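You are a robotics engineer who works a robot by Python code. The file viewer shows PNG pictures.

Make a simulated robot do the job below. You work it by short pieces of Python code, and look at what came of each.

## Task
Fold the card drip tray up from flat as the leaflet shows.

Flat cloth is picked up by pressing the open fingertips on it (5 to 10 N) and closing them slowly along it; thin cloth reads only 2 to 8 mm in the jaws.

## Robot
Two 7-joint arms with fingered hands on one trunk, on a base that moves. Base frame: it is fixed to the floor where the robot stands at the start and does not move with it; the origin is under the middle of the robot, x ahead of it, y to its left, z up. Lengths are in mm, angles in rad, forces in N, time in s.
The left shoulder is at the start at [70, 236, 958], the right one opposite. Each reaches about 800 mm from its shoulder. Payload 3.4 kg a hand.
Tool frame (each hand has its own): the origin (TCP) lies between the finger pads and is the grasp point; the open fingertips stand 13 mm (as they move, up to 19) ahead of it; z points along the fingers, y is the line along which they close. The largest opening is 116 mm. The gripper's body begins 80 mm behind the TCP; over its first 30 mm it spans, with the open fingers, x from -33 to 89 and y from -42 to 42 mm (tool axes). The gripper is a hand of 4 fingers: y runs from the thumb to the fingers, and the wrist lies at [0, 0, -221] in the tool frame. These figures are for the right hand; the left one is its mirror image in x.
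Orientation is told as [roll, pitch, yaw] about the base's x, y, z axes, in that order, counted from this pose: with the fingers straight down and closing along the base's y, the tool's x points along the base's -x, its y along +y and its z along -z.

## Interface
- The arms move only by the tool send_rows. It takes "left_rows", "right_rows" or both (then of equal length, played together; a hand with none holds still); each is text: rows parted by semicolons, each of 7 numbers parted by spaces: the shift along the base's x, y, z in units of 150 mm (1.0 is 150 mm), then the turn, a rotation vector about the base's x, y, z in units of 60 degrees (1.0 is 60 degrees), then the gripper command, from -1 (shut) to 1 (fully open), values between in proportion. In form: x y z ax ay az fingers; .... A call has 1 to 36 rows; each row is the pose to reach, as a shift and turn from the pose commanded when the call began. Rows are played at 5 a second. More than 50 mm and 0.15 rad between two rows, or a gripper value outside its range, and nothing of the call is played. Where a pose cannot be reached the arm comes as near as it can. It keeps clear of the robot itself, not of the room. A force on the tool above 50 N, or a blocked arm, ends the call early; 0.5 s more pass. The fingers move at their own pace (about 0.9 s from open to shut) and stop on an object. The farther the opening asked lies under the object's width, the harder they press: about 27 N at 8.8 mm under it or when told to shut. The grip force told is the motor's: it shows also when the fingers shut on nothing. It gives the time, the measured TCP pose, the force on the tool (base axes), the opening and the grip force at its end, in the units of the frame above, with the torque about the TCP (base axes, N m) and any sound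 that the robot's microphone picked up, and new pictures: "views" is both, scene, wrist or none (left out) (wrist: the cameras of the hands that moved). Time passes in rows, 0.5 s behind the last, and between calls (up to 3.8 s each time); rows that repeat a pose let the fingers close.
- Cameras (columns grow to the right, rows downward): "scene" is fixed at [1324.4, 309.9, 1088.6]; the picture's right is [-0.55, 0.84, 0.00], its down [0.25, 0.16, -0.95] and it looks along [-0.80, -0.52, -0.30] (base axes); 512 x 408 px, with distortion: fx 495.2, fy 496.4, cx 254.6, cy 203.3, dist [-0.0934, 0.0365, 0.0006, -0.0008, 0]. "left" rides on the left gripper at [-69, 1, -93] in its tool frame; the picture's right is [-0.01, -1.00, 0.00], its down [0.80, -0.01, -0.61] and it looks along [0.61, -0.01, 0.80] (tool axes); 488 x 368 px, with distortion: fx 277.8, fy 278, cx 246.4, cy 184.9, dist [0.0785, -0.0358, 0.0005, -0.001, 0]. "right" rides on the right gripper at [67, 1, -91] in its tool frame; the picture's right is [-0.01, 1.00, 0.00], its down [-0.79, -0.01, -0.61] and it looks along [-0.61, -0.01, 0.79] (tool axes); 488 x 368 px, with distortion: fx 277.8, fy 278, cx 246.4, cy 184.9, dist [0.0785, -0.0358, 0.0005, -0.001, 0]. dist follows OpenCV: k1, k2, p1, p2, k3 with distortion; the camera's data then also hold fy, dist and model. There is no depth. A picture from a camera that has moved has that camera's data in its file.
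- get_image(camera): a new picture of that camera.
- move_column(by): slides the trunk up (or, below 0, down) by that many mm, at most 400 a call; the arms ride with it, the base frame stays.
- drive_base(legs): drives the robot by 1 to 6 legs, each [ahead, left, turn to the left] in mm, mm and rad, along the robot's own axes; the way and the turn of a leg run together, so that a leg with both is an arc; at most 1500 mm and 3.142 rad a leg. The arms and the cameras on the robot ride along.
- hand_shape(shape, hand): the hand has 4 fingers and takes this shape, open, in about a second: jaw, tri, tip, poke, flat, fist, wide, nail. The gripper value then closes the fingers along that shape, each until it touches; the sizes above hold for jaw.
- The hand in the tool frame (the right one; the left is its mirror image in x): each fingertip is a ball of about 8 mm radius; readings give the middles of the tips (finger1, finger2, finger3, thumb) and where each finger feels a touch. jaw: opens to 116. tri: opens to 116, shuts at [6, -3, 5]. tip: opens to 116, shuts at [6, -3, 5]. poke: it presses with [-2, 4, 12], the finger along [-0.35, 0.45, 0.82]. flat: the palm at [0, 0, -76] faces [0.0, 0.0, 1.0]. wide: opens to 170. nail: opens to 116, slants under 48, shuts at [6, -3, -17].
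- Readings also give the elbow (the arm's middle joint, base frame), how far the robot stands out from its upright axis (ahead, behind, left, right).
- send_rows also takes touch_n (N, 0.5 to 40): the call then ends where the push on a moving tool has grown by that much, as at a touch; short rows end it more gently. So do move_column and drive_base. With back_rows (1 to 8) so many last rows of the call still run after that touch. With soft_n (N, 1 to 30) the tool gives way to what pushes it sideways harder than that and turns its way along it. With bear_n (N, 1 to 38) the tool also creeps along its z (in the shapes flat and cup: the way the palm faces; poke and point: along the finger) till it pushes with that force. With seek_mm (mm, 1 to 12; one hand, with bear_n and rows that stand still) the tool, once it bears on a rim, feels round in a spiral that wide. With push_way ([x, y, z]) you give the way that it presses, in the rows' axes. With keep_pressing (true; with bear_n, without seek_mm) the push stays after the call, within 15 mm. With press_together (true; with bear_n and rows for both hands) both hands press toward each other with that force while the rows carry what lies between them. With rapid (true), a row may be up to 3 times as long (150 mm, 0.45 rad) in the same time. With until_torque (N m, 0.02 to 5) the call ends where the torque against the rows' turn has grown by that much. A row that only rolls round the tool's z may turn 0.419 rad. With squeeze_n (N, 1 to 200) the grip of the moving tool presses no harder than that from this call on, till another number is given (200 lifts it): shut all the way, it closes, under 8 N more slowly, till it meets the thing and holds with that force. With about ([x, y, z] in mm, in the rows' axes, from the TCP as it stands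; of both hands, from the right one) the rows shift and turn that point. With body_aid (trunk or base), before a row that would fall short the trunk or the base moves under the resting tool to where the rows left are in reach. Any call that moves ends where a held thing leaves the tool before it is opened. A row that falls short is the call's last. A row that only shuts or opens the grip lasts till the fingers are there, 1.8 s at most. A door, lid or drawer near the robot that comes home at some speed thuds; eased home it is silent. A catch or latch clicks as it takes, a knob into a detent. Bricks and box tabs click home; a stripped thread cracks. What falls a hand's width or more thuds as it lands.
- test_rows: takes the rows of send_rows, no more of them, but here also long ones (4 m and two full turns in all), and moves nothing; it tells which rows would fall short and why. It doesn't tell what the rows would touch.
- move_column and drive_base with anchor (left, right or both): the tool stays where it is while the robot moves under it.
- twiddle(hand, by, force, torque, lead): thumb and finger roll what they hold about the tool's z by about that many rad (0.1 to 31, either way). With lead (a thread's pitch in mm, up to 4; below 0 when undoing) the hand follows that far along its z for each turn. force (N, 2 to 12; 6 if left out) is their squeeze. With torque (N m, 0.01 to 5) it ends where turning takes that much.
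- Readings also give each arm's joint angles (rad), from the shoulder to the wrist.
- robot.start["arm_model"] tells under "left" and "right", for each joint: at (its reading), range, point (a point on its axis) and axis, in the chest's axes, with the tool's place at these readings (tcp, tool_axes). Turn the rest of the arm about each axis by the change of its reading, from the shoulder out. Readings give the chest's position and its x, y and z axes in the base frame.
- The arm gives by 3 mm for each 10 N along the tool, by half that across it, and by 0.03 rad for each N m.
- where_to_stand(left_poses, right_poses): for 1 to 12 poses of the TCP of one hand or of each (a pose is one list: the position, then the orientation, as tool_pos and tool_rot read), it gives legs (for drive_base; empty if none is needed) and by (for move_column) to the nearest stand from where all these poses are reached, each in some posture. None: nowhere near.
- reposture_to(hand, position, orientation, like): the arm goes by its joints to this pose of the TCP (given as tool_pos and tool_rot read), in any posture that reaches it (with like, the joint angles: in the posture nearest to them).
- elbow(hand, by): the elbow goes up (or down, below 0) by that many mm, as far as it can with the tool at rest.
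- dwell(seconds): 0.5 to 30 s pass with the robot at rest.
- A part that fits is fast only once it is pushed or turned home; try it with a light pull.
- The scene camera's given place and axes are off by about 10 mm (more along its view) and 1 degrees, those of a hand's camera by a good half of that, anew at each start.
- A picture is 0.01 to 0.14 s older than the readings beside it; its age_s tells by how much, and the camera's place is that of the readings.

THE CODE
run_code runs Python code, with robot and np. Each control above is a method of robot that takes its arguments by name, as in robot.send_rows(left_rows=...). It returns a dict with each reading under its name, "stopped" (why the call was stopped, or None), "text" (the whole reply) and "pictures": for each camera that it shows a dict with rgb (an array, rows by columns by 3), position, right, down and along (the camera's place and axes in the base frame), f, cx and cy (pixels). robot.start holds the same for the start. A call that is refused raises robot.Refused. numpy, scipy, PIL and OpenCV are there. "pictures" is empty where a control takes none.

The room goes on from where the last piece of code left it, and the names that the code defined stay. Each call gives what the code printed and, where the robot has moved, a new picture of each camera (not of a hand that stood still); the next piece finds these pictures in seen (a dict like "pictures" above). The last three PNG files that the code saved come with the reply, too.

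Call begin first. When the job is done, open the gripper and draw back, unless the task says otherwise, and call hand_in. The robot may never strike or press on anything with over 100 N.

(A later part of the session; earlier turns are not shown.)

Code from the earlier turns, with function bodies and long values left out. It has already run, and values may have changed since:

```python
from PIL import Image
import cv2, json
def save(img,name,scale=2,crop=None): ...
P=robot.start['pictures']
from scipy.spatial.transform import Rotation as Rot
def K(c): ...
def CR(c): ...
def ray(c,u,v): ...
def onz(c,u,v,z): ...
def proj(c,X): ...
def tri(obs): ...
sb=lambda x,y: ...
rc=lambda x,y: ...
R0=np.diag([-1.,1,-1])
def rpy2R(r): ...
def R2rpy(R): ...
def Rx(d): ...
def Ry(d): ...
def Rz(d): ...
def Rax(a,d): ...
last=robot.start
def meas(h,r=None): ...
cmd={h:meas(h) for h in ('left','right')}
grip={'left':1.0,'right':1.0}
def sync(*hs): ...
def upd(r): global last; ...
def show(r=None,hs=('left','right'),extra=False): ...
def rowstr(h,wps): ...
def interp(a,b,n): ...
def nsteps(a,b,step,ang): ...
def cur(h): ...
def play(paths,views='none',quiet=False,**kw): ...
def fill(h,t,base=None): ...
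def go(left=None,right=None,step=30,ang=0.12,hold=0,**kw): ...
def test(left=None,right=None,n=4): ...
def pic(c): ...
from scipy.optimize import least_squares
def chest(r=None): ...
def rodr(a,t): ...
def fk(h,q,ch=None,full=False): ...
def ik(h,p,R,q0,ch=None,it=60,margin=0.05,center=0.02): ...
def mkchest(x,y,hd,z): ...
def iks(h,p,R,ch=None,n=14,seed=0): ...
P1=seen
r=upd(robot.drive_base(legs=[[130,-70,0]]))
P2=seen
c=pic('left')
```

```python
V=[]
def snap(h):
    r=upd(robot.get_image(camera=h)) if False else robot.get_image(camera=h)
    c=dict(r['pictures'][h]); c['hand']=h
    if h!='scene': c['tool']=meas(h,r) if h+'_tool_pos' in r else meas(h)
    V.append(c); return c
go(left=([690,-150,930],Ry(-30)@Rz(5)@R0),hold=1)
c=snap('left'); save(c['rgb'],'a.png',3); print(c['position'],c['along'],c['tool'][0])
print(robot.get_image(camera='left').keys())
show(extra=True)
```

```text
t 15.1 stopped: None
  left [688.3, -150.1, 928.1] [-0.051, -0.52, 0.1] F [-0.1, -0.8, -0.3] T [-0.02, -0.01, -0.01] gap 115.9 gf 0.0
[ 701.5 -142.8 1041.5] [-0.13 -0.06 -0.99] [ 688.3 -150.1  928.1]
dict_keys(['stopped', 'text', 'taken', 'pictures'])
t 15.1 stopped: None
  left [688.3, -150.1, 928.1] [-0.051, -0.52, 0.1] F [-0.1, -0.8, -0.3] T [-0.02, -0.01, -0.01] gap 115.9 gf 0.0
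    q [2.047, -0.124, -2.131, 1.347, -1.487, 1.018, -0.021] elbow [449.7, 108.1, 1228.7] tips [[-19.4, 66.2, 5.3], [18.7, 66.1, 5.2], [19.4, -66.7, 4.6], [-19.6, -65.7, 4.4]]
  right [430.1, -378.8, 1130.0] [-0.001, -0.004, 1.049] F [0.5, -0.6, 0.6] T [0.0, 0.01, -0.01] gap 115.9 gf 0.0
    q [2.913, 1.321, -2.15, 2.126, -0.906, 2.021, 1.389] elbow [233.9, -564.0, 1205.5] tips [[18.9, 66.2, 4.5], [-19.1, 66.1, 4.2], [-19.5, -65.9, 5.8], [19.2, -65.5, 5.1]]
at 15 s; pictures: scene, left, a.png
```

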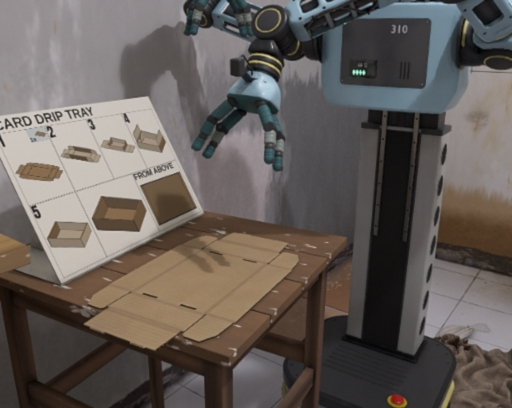

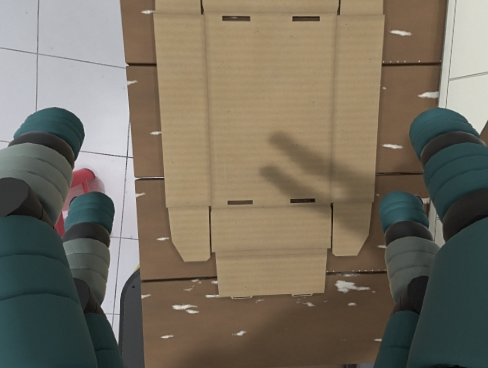

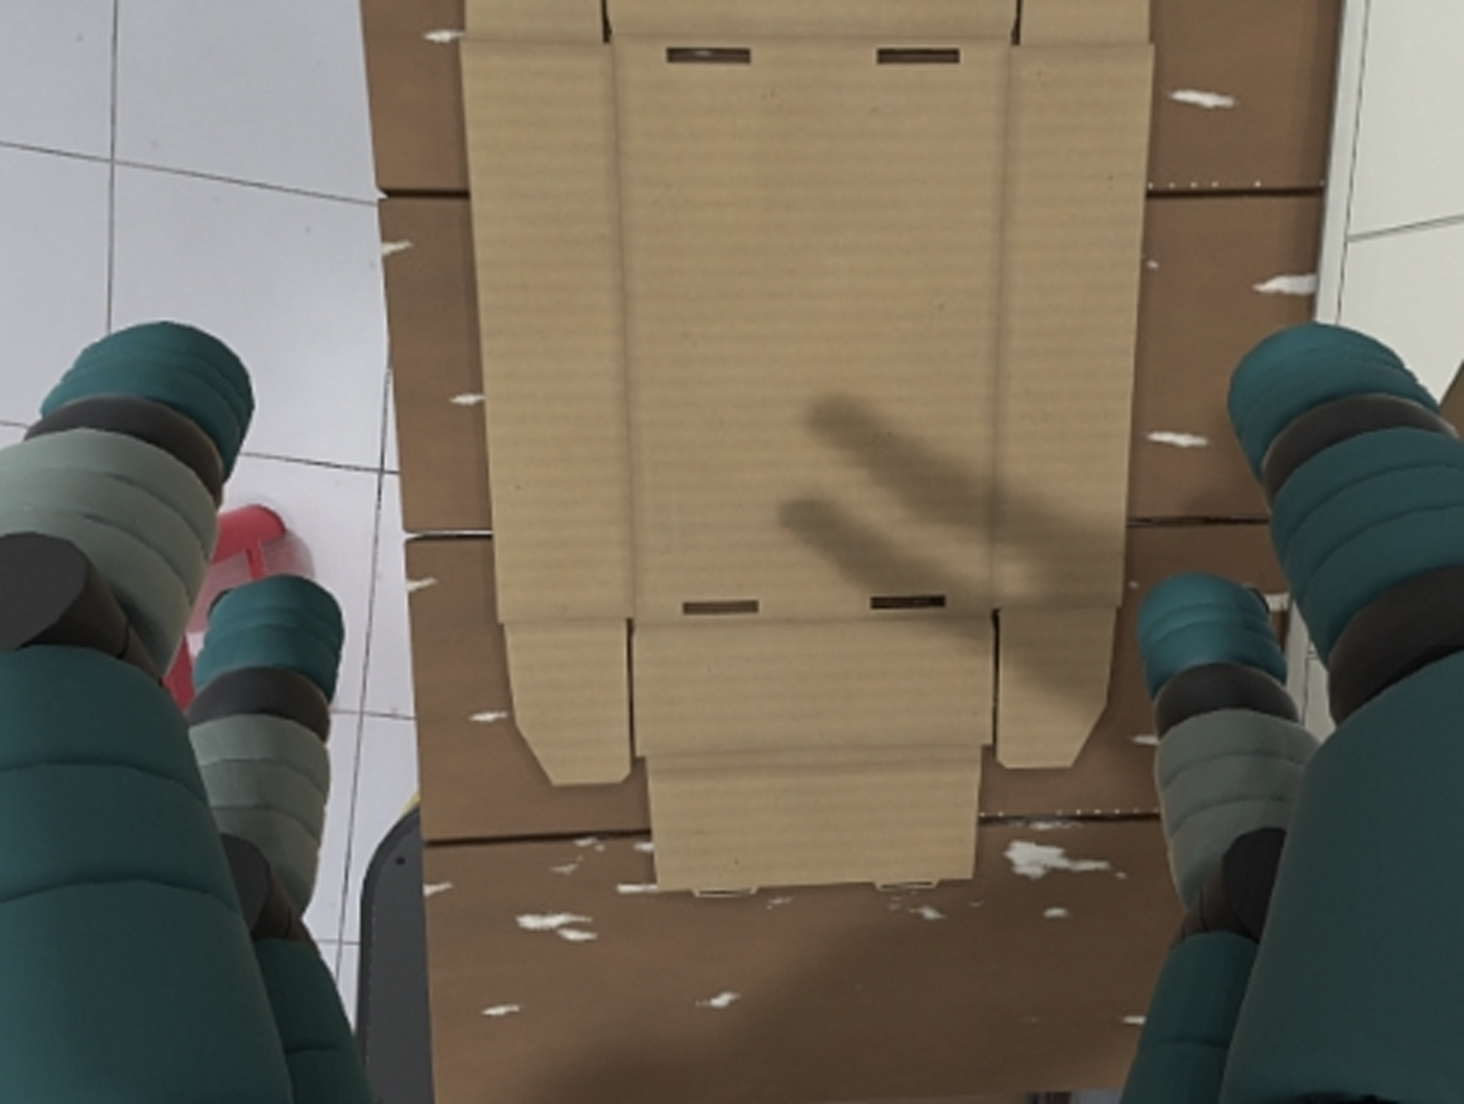

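```python
poses=[([760,-170,900],Ry(-40)@Rz(5)@R0),([680,-190,850],Ry(-15)@Rz(5)@R0),([640,-200,880],Rx(20)@Rz(80)@R0),([660,-150,880],Rx(-10)@Ry(-10)@Rz(-60)@R0),([600,-180,830],Ry(-25)@Rz(5)@R0)]
for p,R in poses:
    go(left=(p,R),hold=2); snap('left')
def mont(imgs,name,cols=3,scale=1):
    h=max(i.shape[0] for i in imgs);w=max(i.shape[1] for i in imgs);rows=-(-len(imgs)//cols)
    M=np.zeros((rows*h,cols*w,3),np.uint8)
    for k,i in enumerate(imgs): M[k//cols*h:k//cols*h+i.shape[0],k%cols*w:k%cols*w+i.shape[1]]=i
    save(M,name,scale)
mont([c['rgb'] for c in V],'a.png')
```

```text
t 16.4 stopped: None
  left [758.9, -169.5, 899.6] [-0.077, -0.694, 0.116] F [-0.5, 0.5, 0.1] T [-0.01, -0.01, 0.06] gap 115.9 gf 0.1 left_mean force:[1.07, 0.09, 0.04]
t 17.8 stopped: None
  left [679.2, -188.9, 848.0] [-0.028, -0.259, 0.09] F [0.1, -0.8, 0.1] T [-0.01, 0.01, 0.0] gap 115.9 gf 0.1 left_mean force:[-0.67, 0.21, -0.03]
  !! left off by 36.0
t 19.3 stopped: None
  left [665.5, -190.4, 856.5] [0.008, -0.272, 0.511] F [0.3, 0.3, 0.0] T [0.0, -0.04, -0.03] gap 115.9 gf 0.0
  !! left off by 34.2
t 24.7 stopped: None
  left [685.3, -141.8, 858.5] [-0.07, -0.209, -1.895] F [0.6, 0.6, 0.0] T [-0.02, -0.05, -0.03] gap 115.9 gf 0.1 left_mean force:[-0.16, -0.04, -0.02]
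  !! left off by 33.4
t 27.9 stopped: None
  left [624.1, -171.7, 808.4] [0.021, -0.408, -0.822] F [0.6, -0.5, -0.1] T [0.02, 0.01, 0.02] gap 115.9 gf 0.0 left_mean force:[0.24, -0.1, -0.03]
at 28 s; pictures: scene, left, a.png
```

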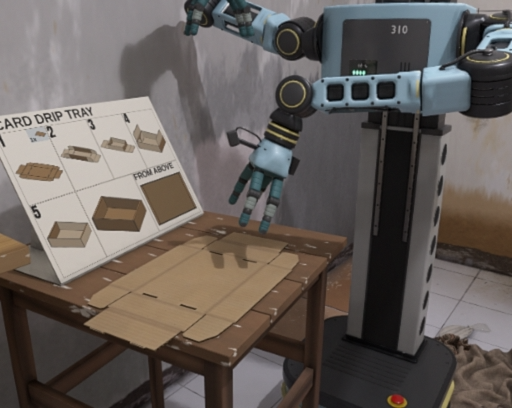

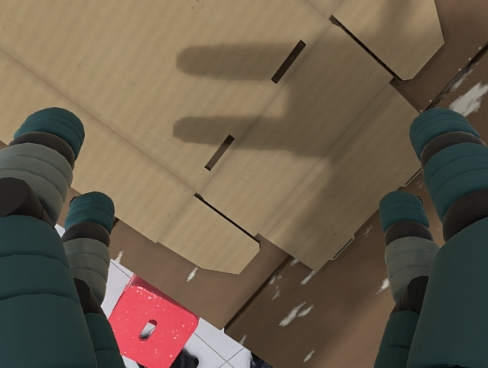

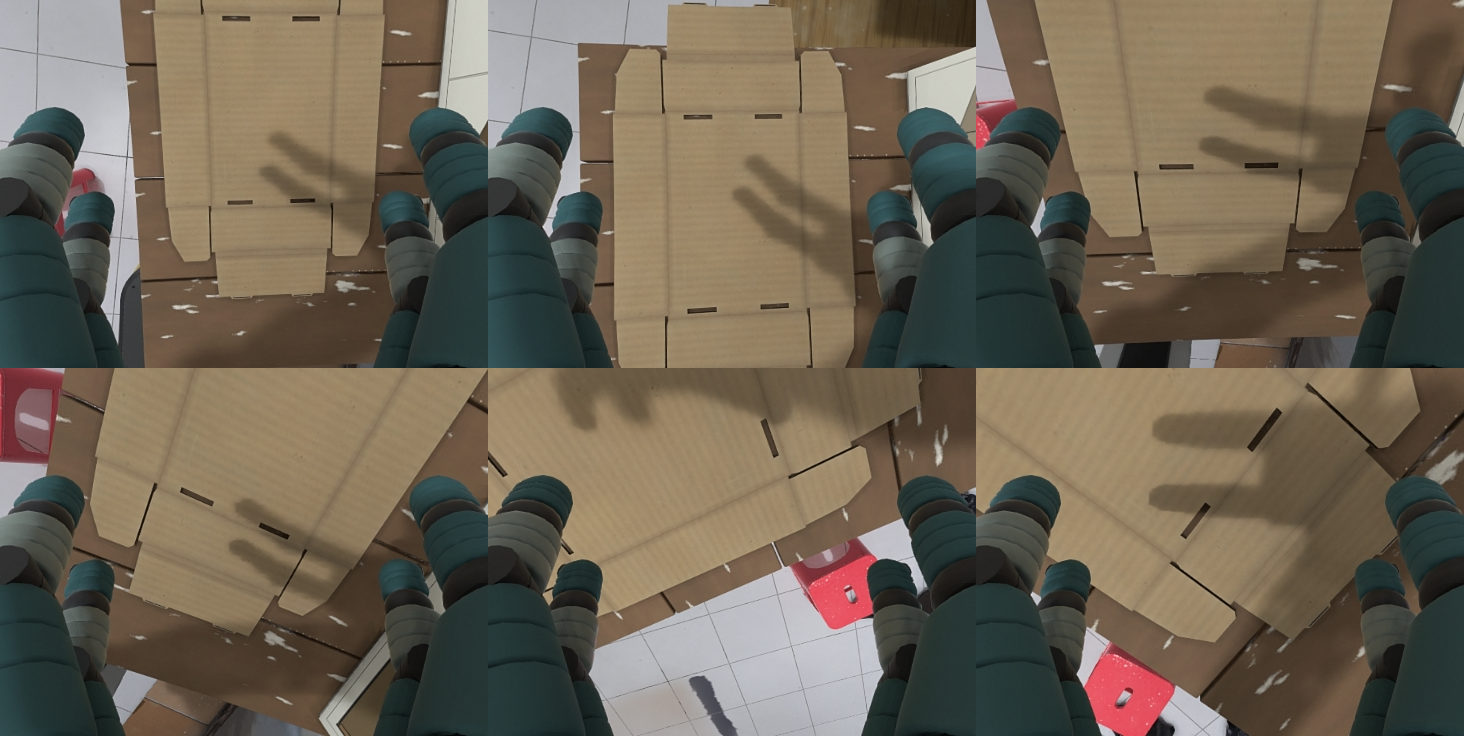

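```python
print(last['text'])
sync()
class Short(Exception): pass
def play(paths,views='none',quiet=False,check=True,tol=8,**kw):
    n=max(len(v) for v in paths.values())
    paths={h:list(v)+[v[-1]]*(n-len(v)) for h,v in paths.items()}
    i=0
    while i<n:
        j=min(n,i+36)
        a={h+'_rows':rowstr(h,v[i:j]) for h,v in paths.items()}
        if check:
            t=robot.test_rows(**a)['text']
            if 'fall short' in t: print(t); raise Short('test')
        if views!='none' and j==n: a['views']=views
        r=upd(robot.send_rows(**a,**kw)); bad=False
        for l in r['text'].split('\n'):
            if not l.startswith(('left_','right_','time_s','trunk travel','robot x','stands out','chest ')): print('   >',l)
        for h,v in paths.items():
            cmd[h]=(np.array(v[j-1][0],float),v[j-1][1]); grip[h]=v[j-1][2]
            if r['stopped'] or 'bear_n' in kw or 'soft_n' in kw: sync(h)
            else:
                e=np.linalg.norm(meas(h)[0]-cmd[h][0]); ea=np.linalg.norm(Rot.from_matrix(meas(h)[1]@cmd[h][1].T).as_rotvec())
                if e>tol or ea>0.08: print('  !!',h,'off by',round(e,1),round(ea,3)); sync(h); bad=True
        if bad: show(r,tuple(paths),True); raise Short('off')
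        if r['stopped']: break
        i=j
    if not quiet: show(r,tuple(paths))
    return r
go(left=([640,-170,860],None))
go(left=([650,-150,900],Ry(-15)@Rz(5)@R0),hold=1); snap('left'); show(extra=True)
```

```text
time_s: 27.9
left_tool_pos: [624.1, -171.7, 808.4]
left_tool_rot: [0.021, -0.408, -0.822]
left_contact_force: [0.6, -0.5, -0.1]
left_mean force: [0.24, -0.1, -0.03]
left_wrist_torque: [0.02, 0.01, 0.02]
left_finger_gap: 115.9
left_grip_force: 0.0
left_shape: jaw
left_fingertips: [[-19.4, 66.2, 5.3], [18.7, 66.1, 5.2], [19.4, -66.7, 4.6], [-19.6, -65.7, 4.4]]
left_joint angles: [1.311, 0.155, -1.6, 1.496, -2.068, 1.145, -0.97]
left_elbow: [468.2, 182.4, 1045.2]
right_tool_pos: [430.2, -379.0, 1129.9]
right_tool_rot: [-0.001, -0.004, 1.049]
right_contact_force: [0.3, -1.2, 0.6]
right_mean force: [0.06, 0.0, -0.11]
right_wrist_torque: [0.01, -0.02, 0.0]
right_finger_gap: 115.9
right_grip_force: 0.1
right_shape: jaw
right_fingertips: [[18.9, 66.2, 4.5], [-19.1, 66.1, 4.2], [-19.5, -65.9, 5.8], [19.2, -65.5, 5.1]]
right_joint angles: [2.958, 1.312, -2.197, 2.124, -0.901, 2.012, 1.381]
right_elbow: [233.3, -565.0, 1205.1]
left joints allow a turn about the tool's z of: [2.094, -4.538]
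trunk travel left (down, up): [-625.0, 315.0]
robot x, y, heading: [134.1, -71.3, 0.005]
stands out: [567.0, 263.0, 305.0, 567.0]
chest position: [135.3, -71.9, 1117.4]
chest axes: [[1.0, -0.0002, -0.0023], [0.0002, 1.0, 0.0014], [0.0023, -0.0014, 1.0]]
   > left joints allow a turn about the tool's z of: [1.92, -4.538]
t 28.7 stopped: None
  left [640.9, -168.8, 858.0] [0.021, -0.41, -0.821] F [0.2, -0.3, 0.0] T [-0.02, 0.0, -0.06] gap 115.9 gf 0.0
   > left joints allow a turn about the tool's z of: [2.793, -3.491]
t 30.8 stopped: None
  left [651.0, -149.8, 900.1] [-0.023, -0.26, 0.089] F [-0.7, 0.3, -0.3] T [0.0, 0.0, 0.02] gap 115.9 gf 0.1
t 30.8 stopped: None
  left [651.0, -149.8, 900.1] [-0.023, -0.26, 0.089] F [-0.7, 0.3, -0.3] T [0.0, 0.0, 0.02] gap 115.9 gf 0.1
    q [1.464, -0.016, -1.44, 1.271, -1.963, 1.583, -0.225] elbow [474.5, 134.5, 1092.7] tips [[-19.4, 66.2, 5.3], [18.7, 66.1, 5.2], [19.4, -66.7, 4.6], [-19.6, -65.7, 4.4]]
  right [430.1, -379.2, 1129.8] [-0.001, -0.004, 1.049] F [0.1, 0.1, 0.7] T [0.03, 0.0, 0.02] gap 115.9 gf 0.1
    q [2.958, 1.307, -2.196, 2.119, -0.897, 2.014, 1.381] elbow [235.1, -564.6, 1203.1] tips [[18.9, 66.2, 4.5], [-19.1, 66.1, 4.2], [-19.5, -65.9, 5.8], [19.2, -65.5, 5.1]]
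at 31 s; pictures: scene, left
```

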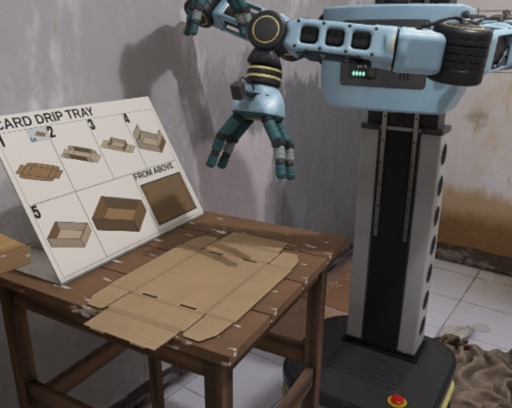

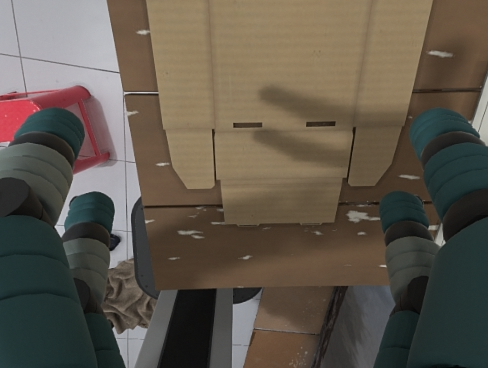

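```python
_play=play
import builtins
go(left=([580,130,900],Rz(5)@R0))
go(right=([540,-280,1000],Rz(120)@R0))
for p,R in [([640,-220,930],Ry(-25)@Rz(185)@R0),([740,-200,900],Ry(-40)@Rz(185)@R0),([620,-200,850],Ry(-10)@Rz(185)@R0),([600,-230,870],Rz(110)@R0),([560,-220,880],Rz(50)@R0)]:
    try:
        go(right=(p,R),hold=2); snap('right')
    except Short: pass
mont([c['rgb'] for c in V if c['hand']=='right'],'a.png'); show(extra=True)
```

```text
> left joints allow a turn about the tool's z of: [2.443, -3.491]
t 33.3 stopped: None
  left [580.3, 131.1, 899.4] [-0.001, -0.005, 0.084] F [0.6, -0.1, -0.3] T [-0.03, -0.01, -0.01] gap 115.9 gf 0.0
   > right joints allow a turn about the tool's z of: [2.618, -3.491]
t 36.2 stopped: None
  right [538.5, -279.3, 1000.6] [0.003, 0.003, 2.088] F [0.0, -0.2, -0.2] T [0.02, 0.01, 0.01] gap 115.9 gf 0.1
   > right joints allow a turn about the tool's z of: [3.316, -2.618]
t 38.9 stopped: None
  right [640.9, -219.7, 930.9] [0.048, 0.434, -3.044] F [0.8, 0.5, 0.6] T [-0.02, 0.02, 0.01] gap 115.9 gf 0.0 right_mean force:[0.69, -0.24, -0.38]
   > right joints allow a turn about the tool's z of: [4.014, -2.967]
t 40.3 stopped: None
  right [737.3, -199.3, 900.2] [0.075, 0.696, -3.03] F [0.4, 0.2, -0.1] T [0.01, -0.03, -0.03] gap 115.9 gf 0.0 right_mean force:[1.03, 0.32, 0.19]
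   > right joints allow a turn about the tool's z of: [3.491, -2.443]
t 42.0 stopped: None
  right [620.8, -198.3, 850.9] [0.012, 0.177, -3.054] F [-0.1, 0.0, 0.1] T [-0.04, 0.0, 0.0] gap 115.9 gf 0.0 right_mean force:[-0.97, 0.07, -0.33]
   > right joints allow a turn about the tool's z of: [2.443, -3.665]
t 44.9 stopped: None
  right [600.4, -230.5, 870.6] [0.0, 0.006, 1.916] F [1.2, 0.7, 1.4] T [0.05, 0.02, -0.01] gap 115.9 gf 0.1 right_mean force:[-0.35, 0.26, 0.17]
   > right joints allow a turn about the tool's z of: [1.222, -4.712]
t 47.1 stopped: None
  right [559.6, -219.6, 880.2] [0.001, -0.001, 0.87] F [0.1, 0.5, 0.2] T [-0.02, -0.02, -0.03] gap 115.9 gf 0.1 right_mean force:[-0.06, -0.29, 0.15]
t 47.1 stopped: None
  left [580.4, 130.8, 898.6] [0.0, -0.003, 0.084] F [0.3, 0.6, 0.8] T [-0.02, -0.02, 0.01] gap 115.9 gf 0.1 left_mean force:[-0.05, 0.16, 0.18]
    q [1.354, 0.916, -1.307, 1.927, -1.669, 1.698, -0.497] elbow [389.9, 367.5, 1087.3] tips [[-19.4, 66.2, 5.3], [18.7, 66.1, 5.2], [19.4, -66.7, 4.6], [-19.6, -65.7, 4.4]]
  right [559.6, -219.6, 880.2] [0.001, -0.001, 0.87] F [0.1, 0.5, 0.2] T [-0.02, -0.02, -0.03] gap 115.9 gf 0.1 right_mean force:[-0.06, -0.29, 0.15]
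    q [2.063, 0.698, -2.176, 1.984, -1.323, 1.185, 1.822] elbow [405.9, -465.1, 1208.8] tips [[18.9, 66.2, 4.5], [-19.1, 66.1, 4.2], [-19.5, -65.9, 5.8], [19.2, -65.5, 5.1]]
at 47 s; pictures: scene, right, left, a.png
```

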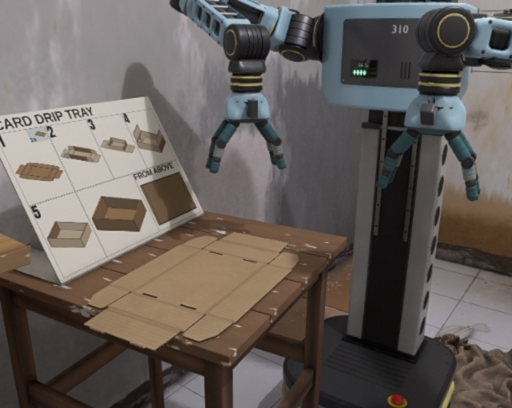

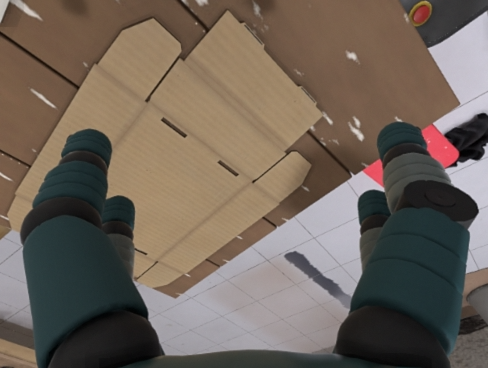

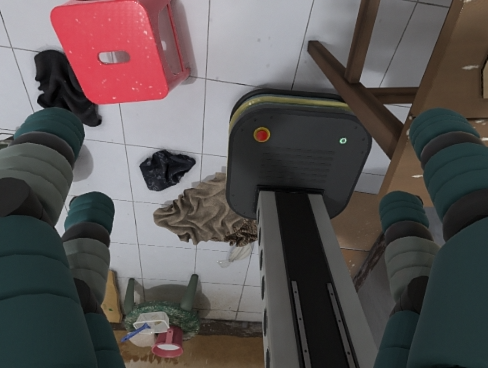

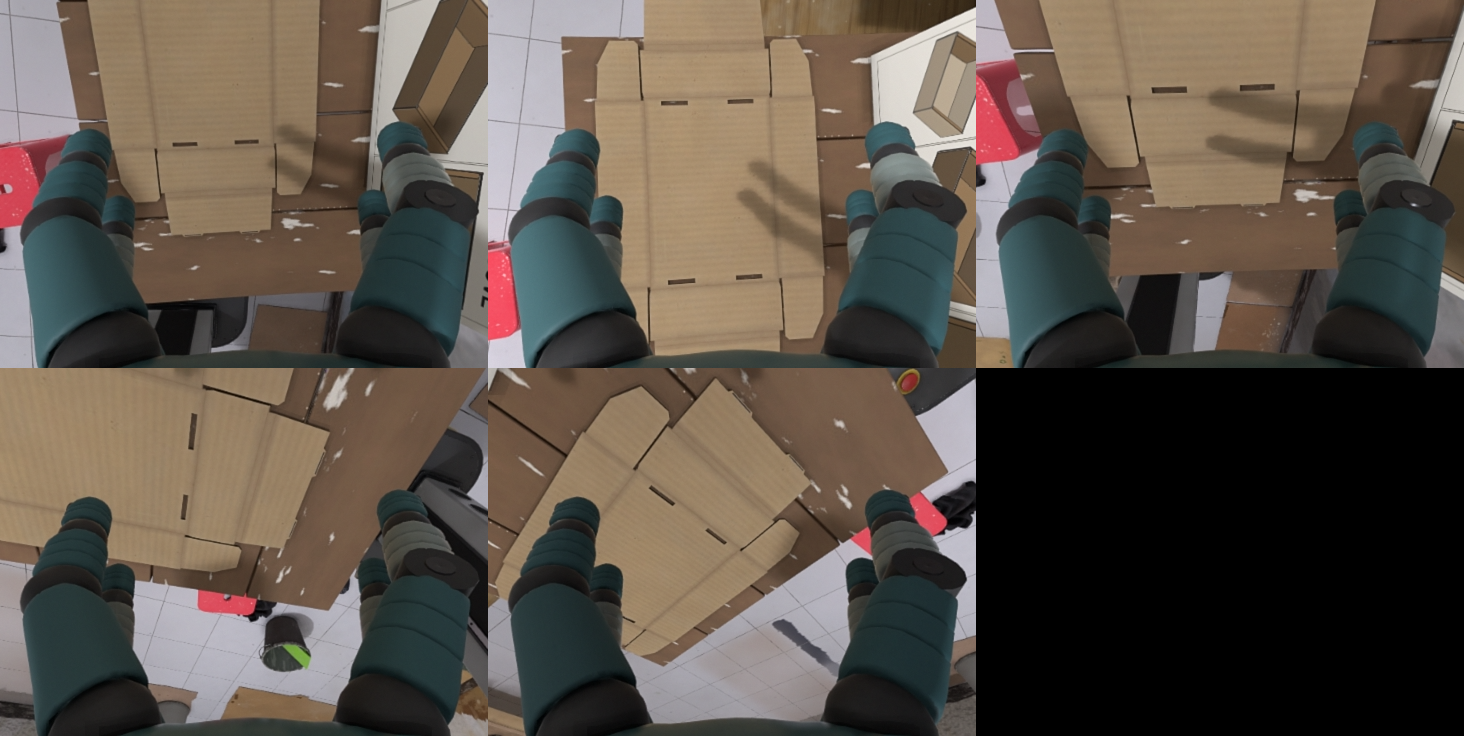

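```python
def ortho(c,x0,x1,y0,y1,z,res=0.5):
    xs=np.arange(x1,x0,-res);ys=np.arange(y1,y0,-res)
    X,Y=np.meshgrid(xs,ys,indexing='ij');pts=np.c_[X.ravel(),Y.ravel(),np.full(X.size,z)]
    uv=projn(c,pts).reshape(*X.shape,2).astype(np.float32)
    return cv2.remap(c['rgb'],uv[...,0],uv[...,1],cv2.INTER_CUBIC)
def projn(c,X):
    Xc=(np.atleast_2d(X)-c['position'])@CR(c).T; z=np.maximum(Xc[:,2],1e-3)
    x=Xc[:,0]/z;y=Xc[:,1]/z;r2=x*x+y*y;k1,k2,p1,p2,k3=c['dist'];r2c=np.minimum(r2,2.0)
    f=1+k1*r2c+k2*r2c**2
    xd=x*f+2*p1*x*y+p2*(r2+2*x*x);yd=y*f+p1*(r2+2*y*y)+2*p2*x*y
    return np.c_[c['f']*xd+c['cx'],c['fy']*yd+c['cy']]
sc=dict(P['scene']);sc['hand']='scene'
Z0=717
ref=V[0]
px=[(709,55),(918,55),(721,607),(908,602),(1203,98),(1177,439),(1035,858),(555,922),(489,717),(466,399),(718,1000),(1057,912),(506,1010),(443,36),(630,620),(996,610),(553,783),(1073,766),(658,889),(972,878),(1286,285)]
F=[onz(ref,u/3-0.33,v/3-0.33,Z0) for u,v in px]
obs=[]
for j,f in enumerate(F):
    T=cv2.cvtColor(ortho(ref,f[0]-16,f[0]+16,f[1]-20,f[1]+20,Z0),cv2.COLOR_RGB2GRAY)
    for i,c in enumerate(V+[sc]):
        uv=projn(c,f)[0]
        H,W=c['rgb'].shape[:2]
        if not(8<uv[0]<W-8 and 8<uv[1]<H-8): continue
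        m=16
        I=cv2.cvtColor(ortho(c,f[0]-16-m,f[0]+16+m,f[1]-20-m,f[1]+20+m,Z0),cv2.COLOR_RGB2GRAY)
        M=cv2.matchTemplate(I,T,cv2.TM_CCOEFF_NORMED);_,mx,_,loc=cv2.minMaxLoc(M)
        if mx>0.75:
            g=f+np.array([m-loc[1]*0.5,m-loc[0]*0.5,0]); obs.append((i,j,projn(c,g)[0],mx))
print(len(obs),[sum(o[0]==i for o in obs) for i in range(len(V)+1)])
def corr(c,par):
    c=dict(c);C=CR(c)
    c['position']=np.array(c['position'])+C.T@par[:3]
    C2=Rot.from_rotvec(par[3:6]/1000).as_matrix()@C
    c['right'],c['down'],c['along']=C2; return c
allv=V+[sc]
def unpack(x): return {'left':x[0:6],'right':x[6:12],'scene':x[12:18]},x[18],x[19:].reshape(-1,2)
oncard=[0,1,2,3,14,15,16,17,18,19]
def res(x):
    cp,z,XY=unpack(x);cs=[corr(c,cp[c['hand']]) for c in allv];r=[]
    for i,j,uv,mx in obs: r+=list(projn(cs[i],np.r_[XY[j],z+(2 if j in oncard else 0)])[0]-uv)
    return np.r_[r,x[0:3]/5,x[3:6]/10,x[6:9]/5,x[9:12]/10,x[12:15]/10,x[15:18]/17]
x0=np.r_[np.zeros(18),715,np.array(F)[:,:2].ravel()]
sol=least_squares(res,x0,loss='soft_l1',f_scale=0.7)
CAL,ZT,XY=unpack(sol.x);print(CAL,ZT);rr=res(sol.x)[:2*len(obs)].reshape(-1,2)
print('med',np.median(np.linalg.norm(rr,axis=1)),[round(float(np.median([np.linalg.norm(a) for a,o in zip(rr,obs) if o[0]==i])),2) for i in range(len(allv))])
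print(XY[:4])
```

```text
149 [21, 7, 15, 10, 7, 8, 15, 14, 7, 9, 11, 10, 15]
{'left': array([ -2.99,   0.63,   5.34,   3.76, -12.41,  -4.01]), 'right': array([  1.41,  -2.16, -17.4 ,  11.73,  -0.1 ,  -9.91]), 'scene': array([-3.99, -1.59,  1.93, -0.72,  2.25, 10.73])} 720.434784755747
med 0.559090720759485 [0.82, 1.04, 0.45, 0.75, 0.45, 0.46, 0.48, 0.44, 0.73, 0.44, 0.75, 0.59, 0.35]
[[ 831.42 -138.49]
 [ 838.88 -211.  ]
 [ 639.1  -157.52]
 [ 645.98 -229.8 ]]
at 47 s; pictures: none, as the robot has not moved
```

```python
from PIL import ImageDraw
def cal(c,h=None): 
    h=h or c['hand']; d=corr(c,CAL[h]); d['hand']=h; return d
def tipsW(h,r=None):
    r=r or last;p,R=meas(h,r); return p+np.array(r[h+'_fingertips'])@R.T
def overlay(c,segs=(),circ=(),scale=3,crop=None):
    img=c['rgb'];x0=y0=0
    if crop: x0,y0,x1,y1=crop;img=img[y0:y1,x0:x1]
    im=Image.fromarray(cv2.resize(img,None,fx=scale,fy=scale,interpolation=cv2.INTER_CUBIC));d=ImageDraw.Draw(im)
    f=lambda uv:((uv[0]-x0+0.5)*scale,(uv[1]-y0+0.5)*scale)
    for s in segs:
        col=s[1] if isinstance(s,tuple) else 'red'; s=np.array(s[0] if isinstance(s,tuple) else s,float)
        pts=np.vstack([np.linspace(s[i],s[i+1],6) for i in range(len(s)-1)])
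        if ((pts-c['position'])@c['along']).min()<10: continue
        d.line([f(a) for a in projn(c,pts)],fill=col,width=1)
    for X,rad in circ:
        u,v=f(projn(c,X)[0]);r=rad*c['f']/((X-c['position'])@c['along'])*scale
        if r>0: d.ellipse([u-r,v-r,u+r,v+r],outline='yellow')
    return np.array(im)
ims=[]
for h in ('left','right'):
    c=cal(seen[h],h); ims.append(overlay(c,circ=[(t,8) for t in tipsW(h)],scale=1.5))
mont(ims,'a.png',2)
def grid(img,x1,y1,res,step=50):
    im=Image.fromarray(img);d=ImageDraw.Draw(im);H,W=img.shape[:2]
    for x in np.arange(np.floor(x1/step)*step,x1-H*res,-step):
        v=(x1-x)/res;d.line([(0,v),(W,v)],fill=(0,255,255),width=1);d.text((2,v+1),f'{x:.0f}',fill='yellow')
    for y in np.arange(np.floor(y1/step)*step,y1-W*res,-step):
        u=(y1-y)/res;d.line([(u,0),(u,H)],fill=(0,255,255),width=1);d.text((u+2,2),f'{y:.0f}',fill='yellow')
    return np.array(im)
# card frame
slots=XY[:4];C0=slots.mean(0);ex=(slots[0]+slots[1]-slots[2]-slots[3]);th0=np.degrees(np.arctan2(ex[1],ex[0]));print(C0,th0)
def orthoF(c,C,th,a0,a1,b0,b1,z,res=0.4):
    A,B=np.meshgrid(np.arange(a1,a0,-res),np.arange(b1,b0,-res),indexing='ij')
    pts=np.c_[A.ravel(),B.ravel(),np.zeros(A.size)]@Rz(th).T+np.r_[C[:2],z]
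    uv=projn(c,pts).reshape(*A.shape,2).astype(np.float32)
    return cv2.remap(c['rgb'],uv[...,0],uv[...,1],cv2.INTER_CUBIC)
save(grid(orthoF(cal(V[2]),C0,th0,-230,-60,-140,140,ZT+2,0.2),-60,140,0.2,20),'b.png',1)
save(grid(orthoF(cal(V[1]),C0,th0,-120,230,-220,180,ZT+2,0.33),230,180,0.33,50),'c.png',1)
```

```text
[ 738.85 -184.2 ] 5.608188039168559
at 47 s; pictures: a.png, b.png, c.png
```

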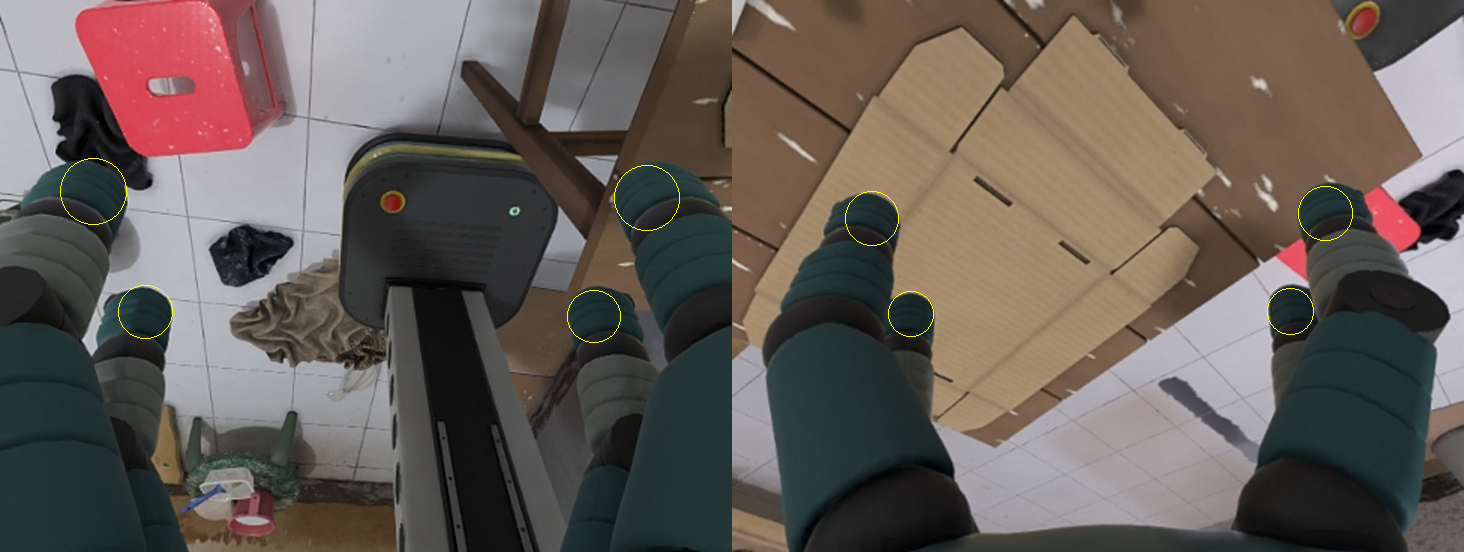

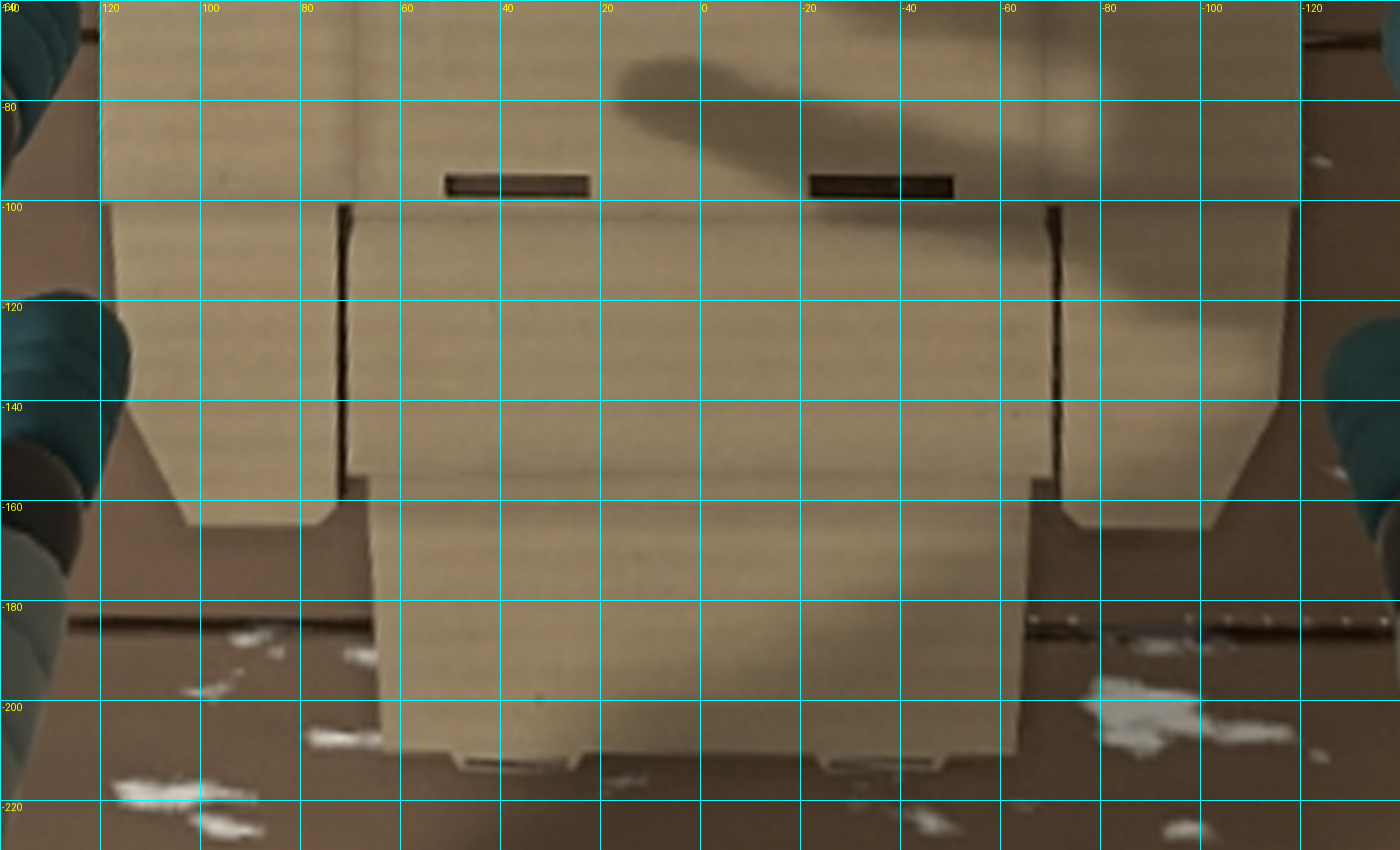

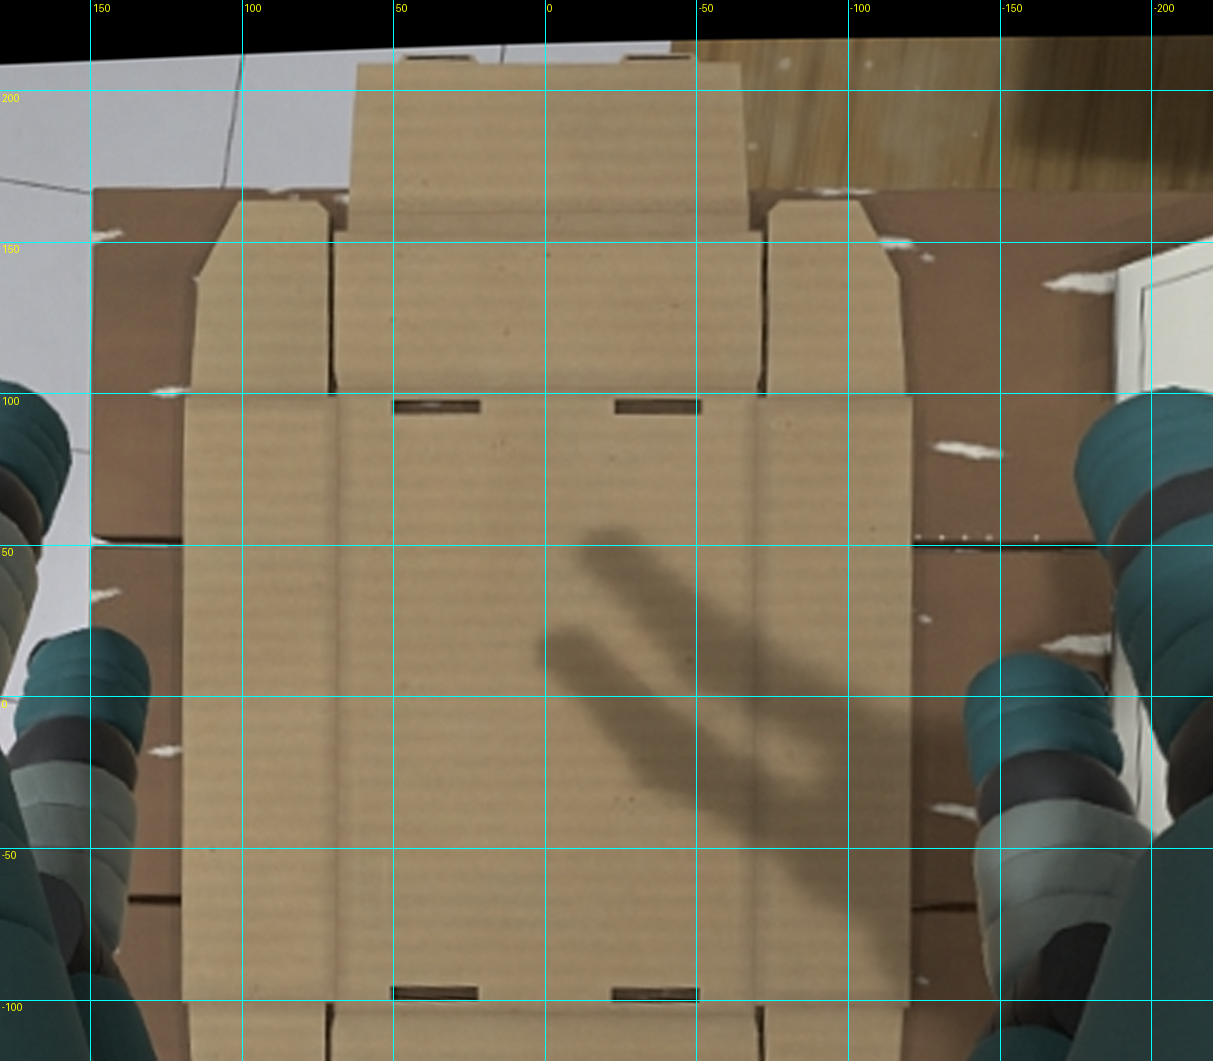

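```python
TH=5.6;O=np.r_[C0,ZT]
def W(a,b,z): return O+Rz(TH)@np.array([a,b,z],float)
def Tt(p): return (np.array(p)-O)@Rz(TH)
def RW(R): return Rz(TH)@R@R0
import io,contextlib
def quiet(f,*a,**k):
    with contextlib.redirect_stdout(io.StringIO()): return f(*a,**k)
go(right=([560,-215,900],Rx(40)@Rz(90)@R0))
go(left=([560,-90,840],Rz(90)@R0),hold=1)
ims=[]
def shape(h,s):
    r=upd(robot.hand_shape(shape=s,hand=h)); grip[h]=1.0; return r
def setg(h,g,n=2,**kw):
    return play({h:[(cmd[h][0],cmd[h][1],g)]*n},**kw)
HS={}
for s,g in [('jaw',1),('jaw',0),('jaw',-1),('nail',-0.3),('poke',1),('wide',1)]:
    if last['left_shape']!=s: shape('left',s)
    quiet(setg,'left',g,4)
    c=cal(pic('right'),'right'); ims.append(overlay(c,circ=[(t,8) for t in tipsW('left')],scale=2,crop=(100,0,400,300))); HS[(s,g)]=(c,meas('left'),last['left_fingertips'])
    print(s,g,last['left_finger_gap'],last['left_fingertips'])
mont(ims,'a.png',3)
```

```text
> right joints allow a turn about the tool's z of: [2.618, -3.491]
t 49.4 stopped: None
  right [560.6, -215.3, 899.0] [0.001, -0.695, 1.571] F [-0.8, -0.1, 0.0] T [-0.02, 0.01, -0.04] gap 115.9 gf 0.0
   > left joints allow a turn about the tool's z of: [4.363, -1.745]
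t 52.6 stopped: None
  left [559.7, -87.6, 839.9] [0.002, -0.001, 1.573] F [-0.2, 0.3, 0.5] T [0.01, -0.01, 0.03] gap 115.9 gf 0.1
jaw 1 115.9 [[-19.4, 66.2, 5.3], [18.7, 66.1, 5.2], [19.4, -66.7, 4.6], [-19.6, -65.7, 4.4]]
jaw 0 57.0 [[-18.6, 37.6, 2.8], [18.9, 37.6, 3.1], [18.9, -37.5, 3.4], [-19.9, -37.0, 3.8]]
jaw -1 0.0 [[-19.7, 4.5, 3.7], [18.4, 5.5, 4.1], [18.7, -5.0, 3.6], [-19.3, -4.4, 3.5]]
nail -0.3 40.4 [[-18.5, 26.0, -16.2], [18.5, 25.9, -16.5], [19.4, -25.9, -16.1], [-19.1, -27.4, -16.3]]
poke 1 0.0 [[-19.1, 13.2, -21.1], [18.8, 12.8, -21.0], [18.6, -13.4, -20.9], [-0.9, -0.3, 6.3]]
wide 1 169.4 [[-18.5, 93.6, -13.0], [20.0, 93.7, -13.0], [18.5, -93.7, -13.7], [-19.2, -93.2, -12.7]]
at 67 s; pictures: scene, right, left, a.png
```

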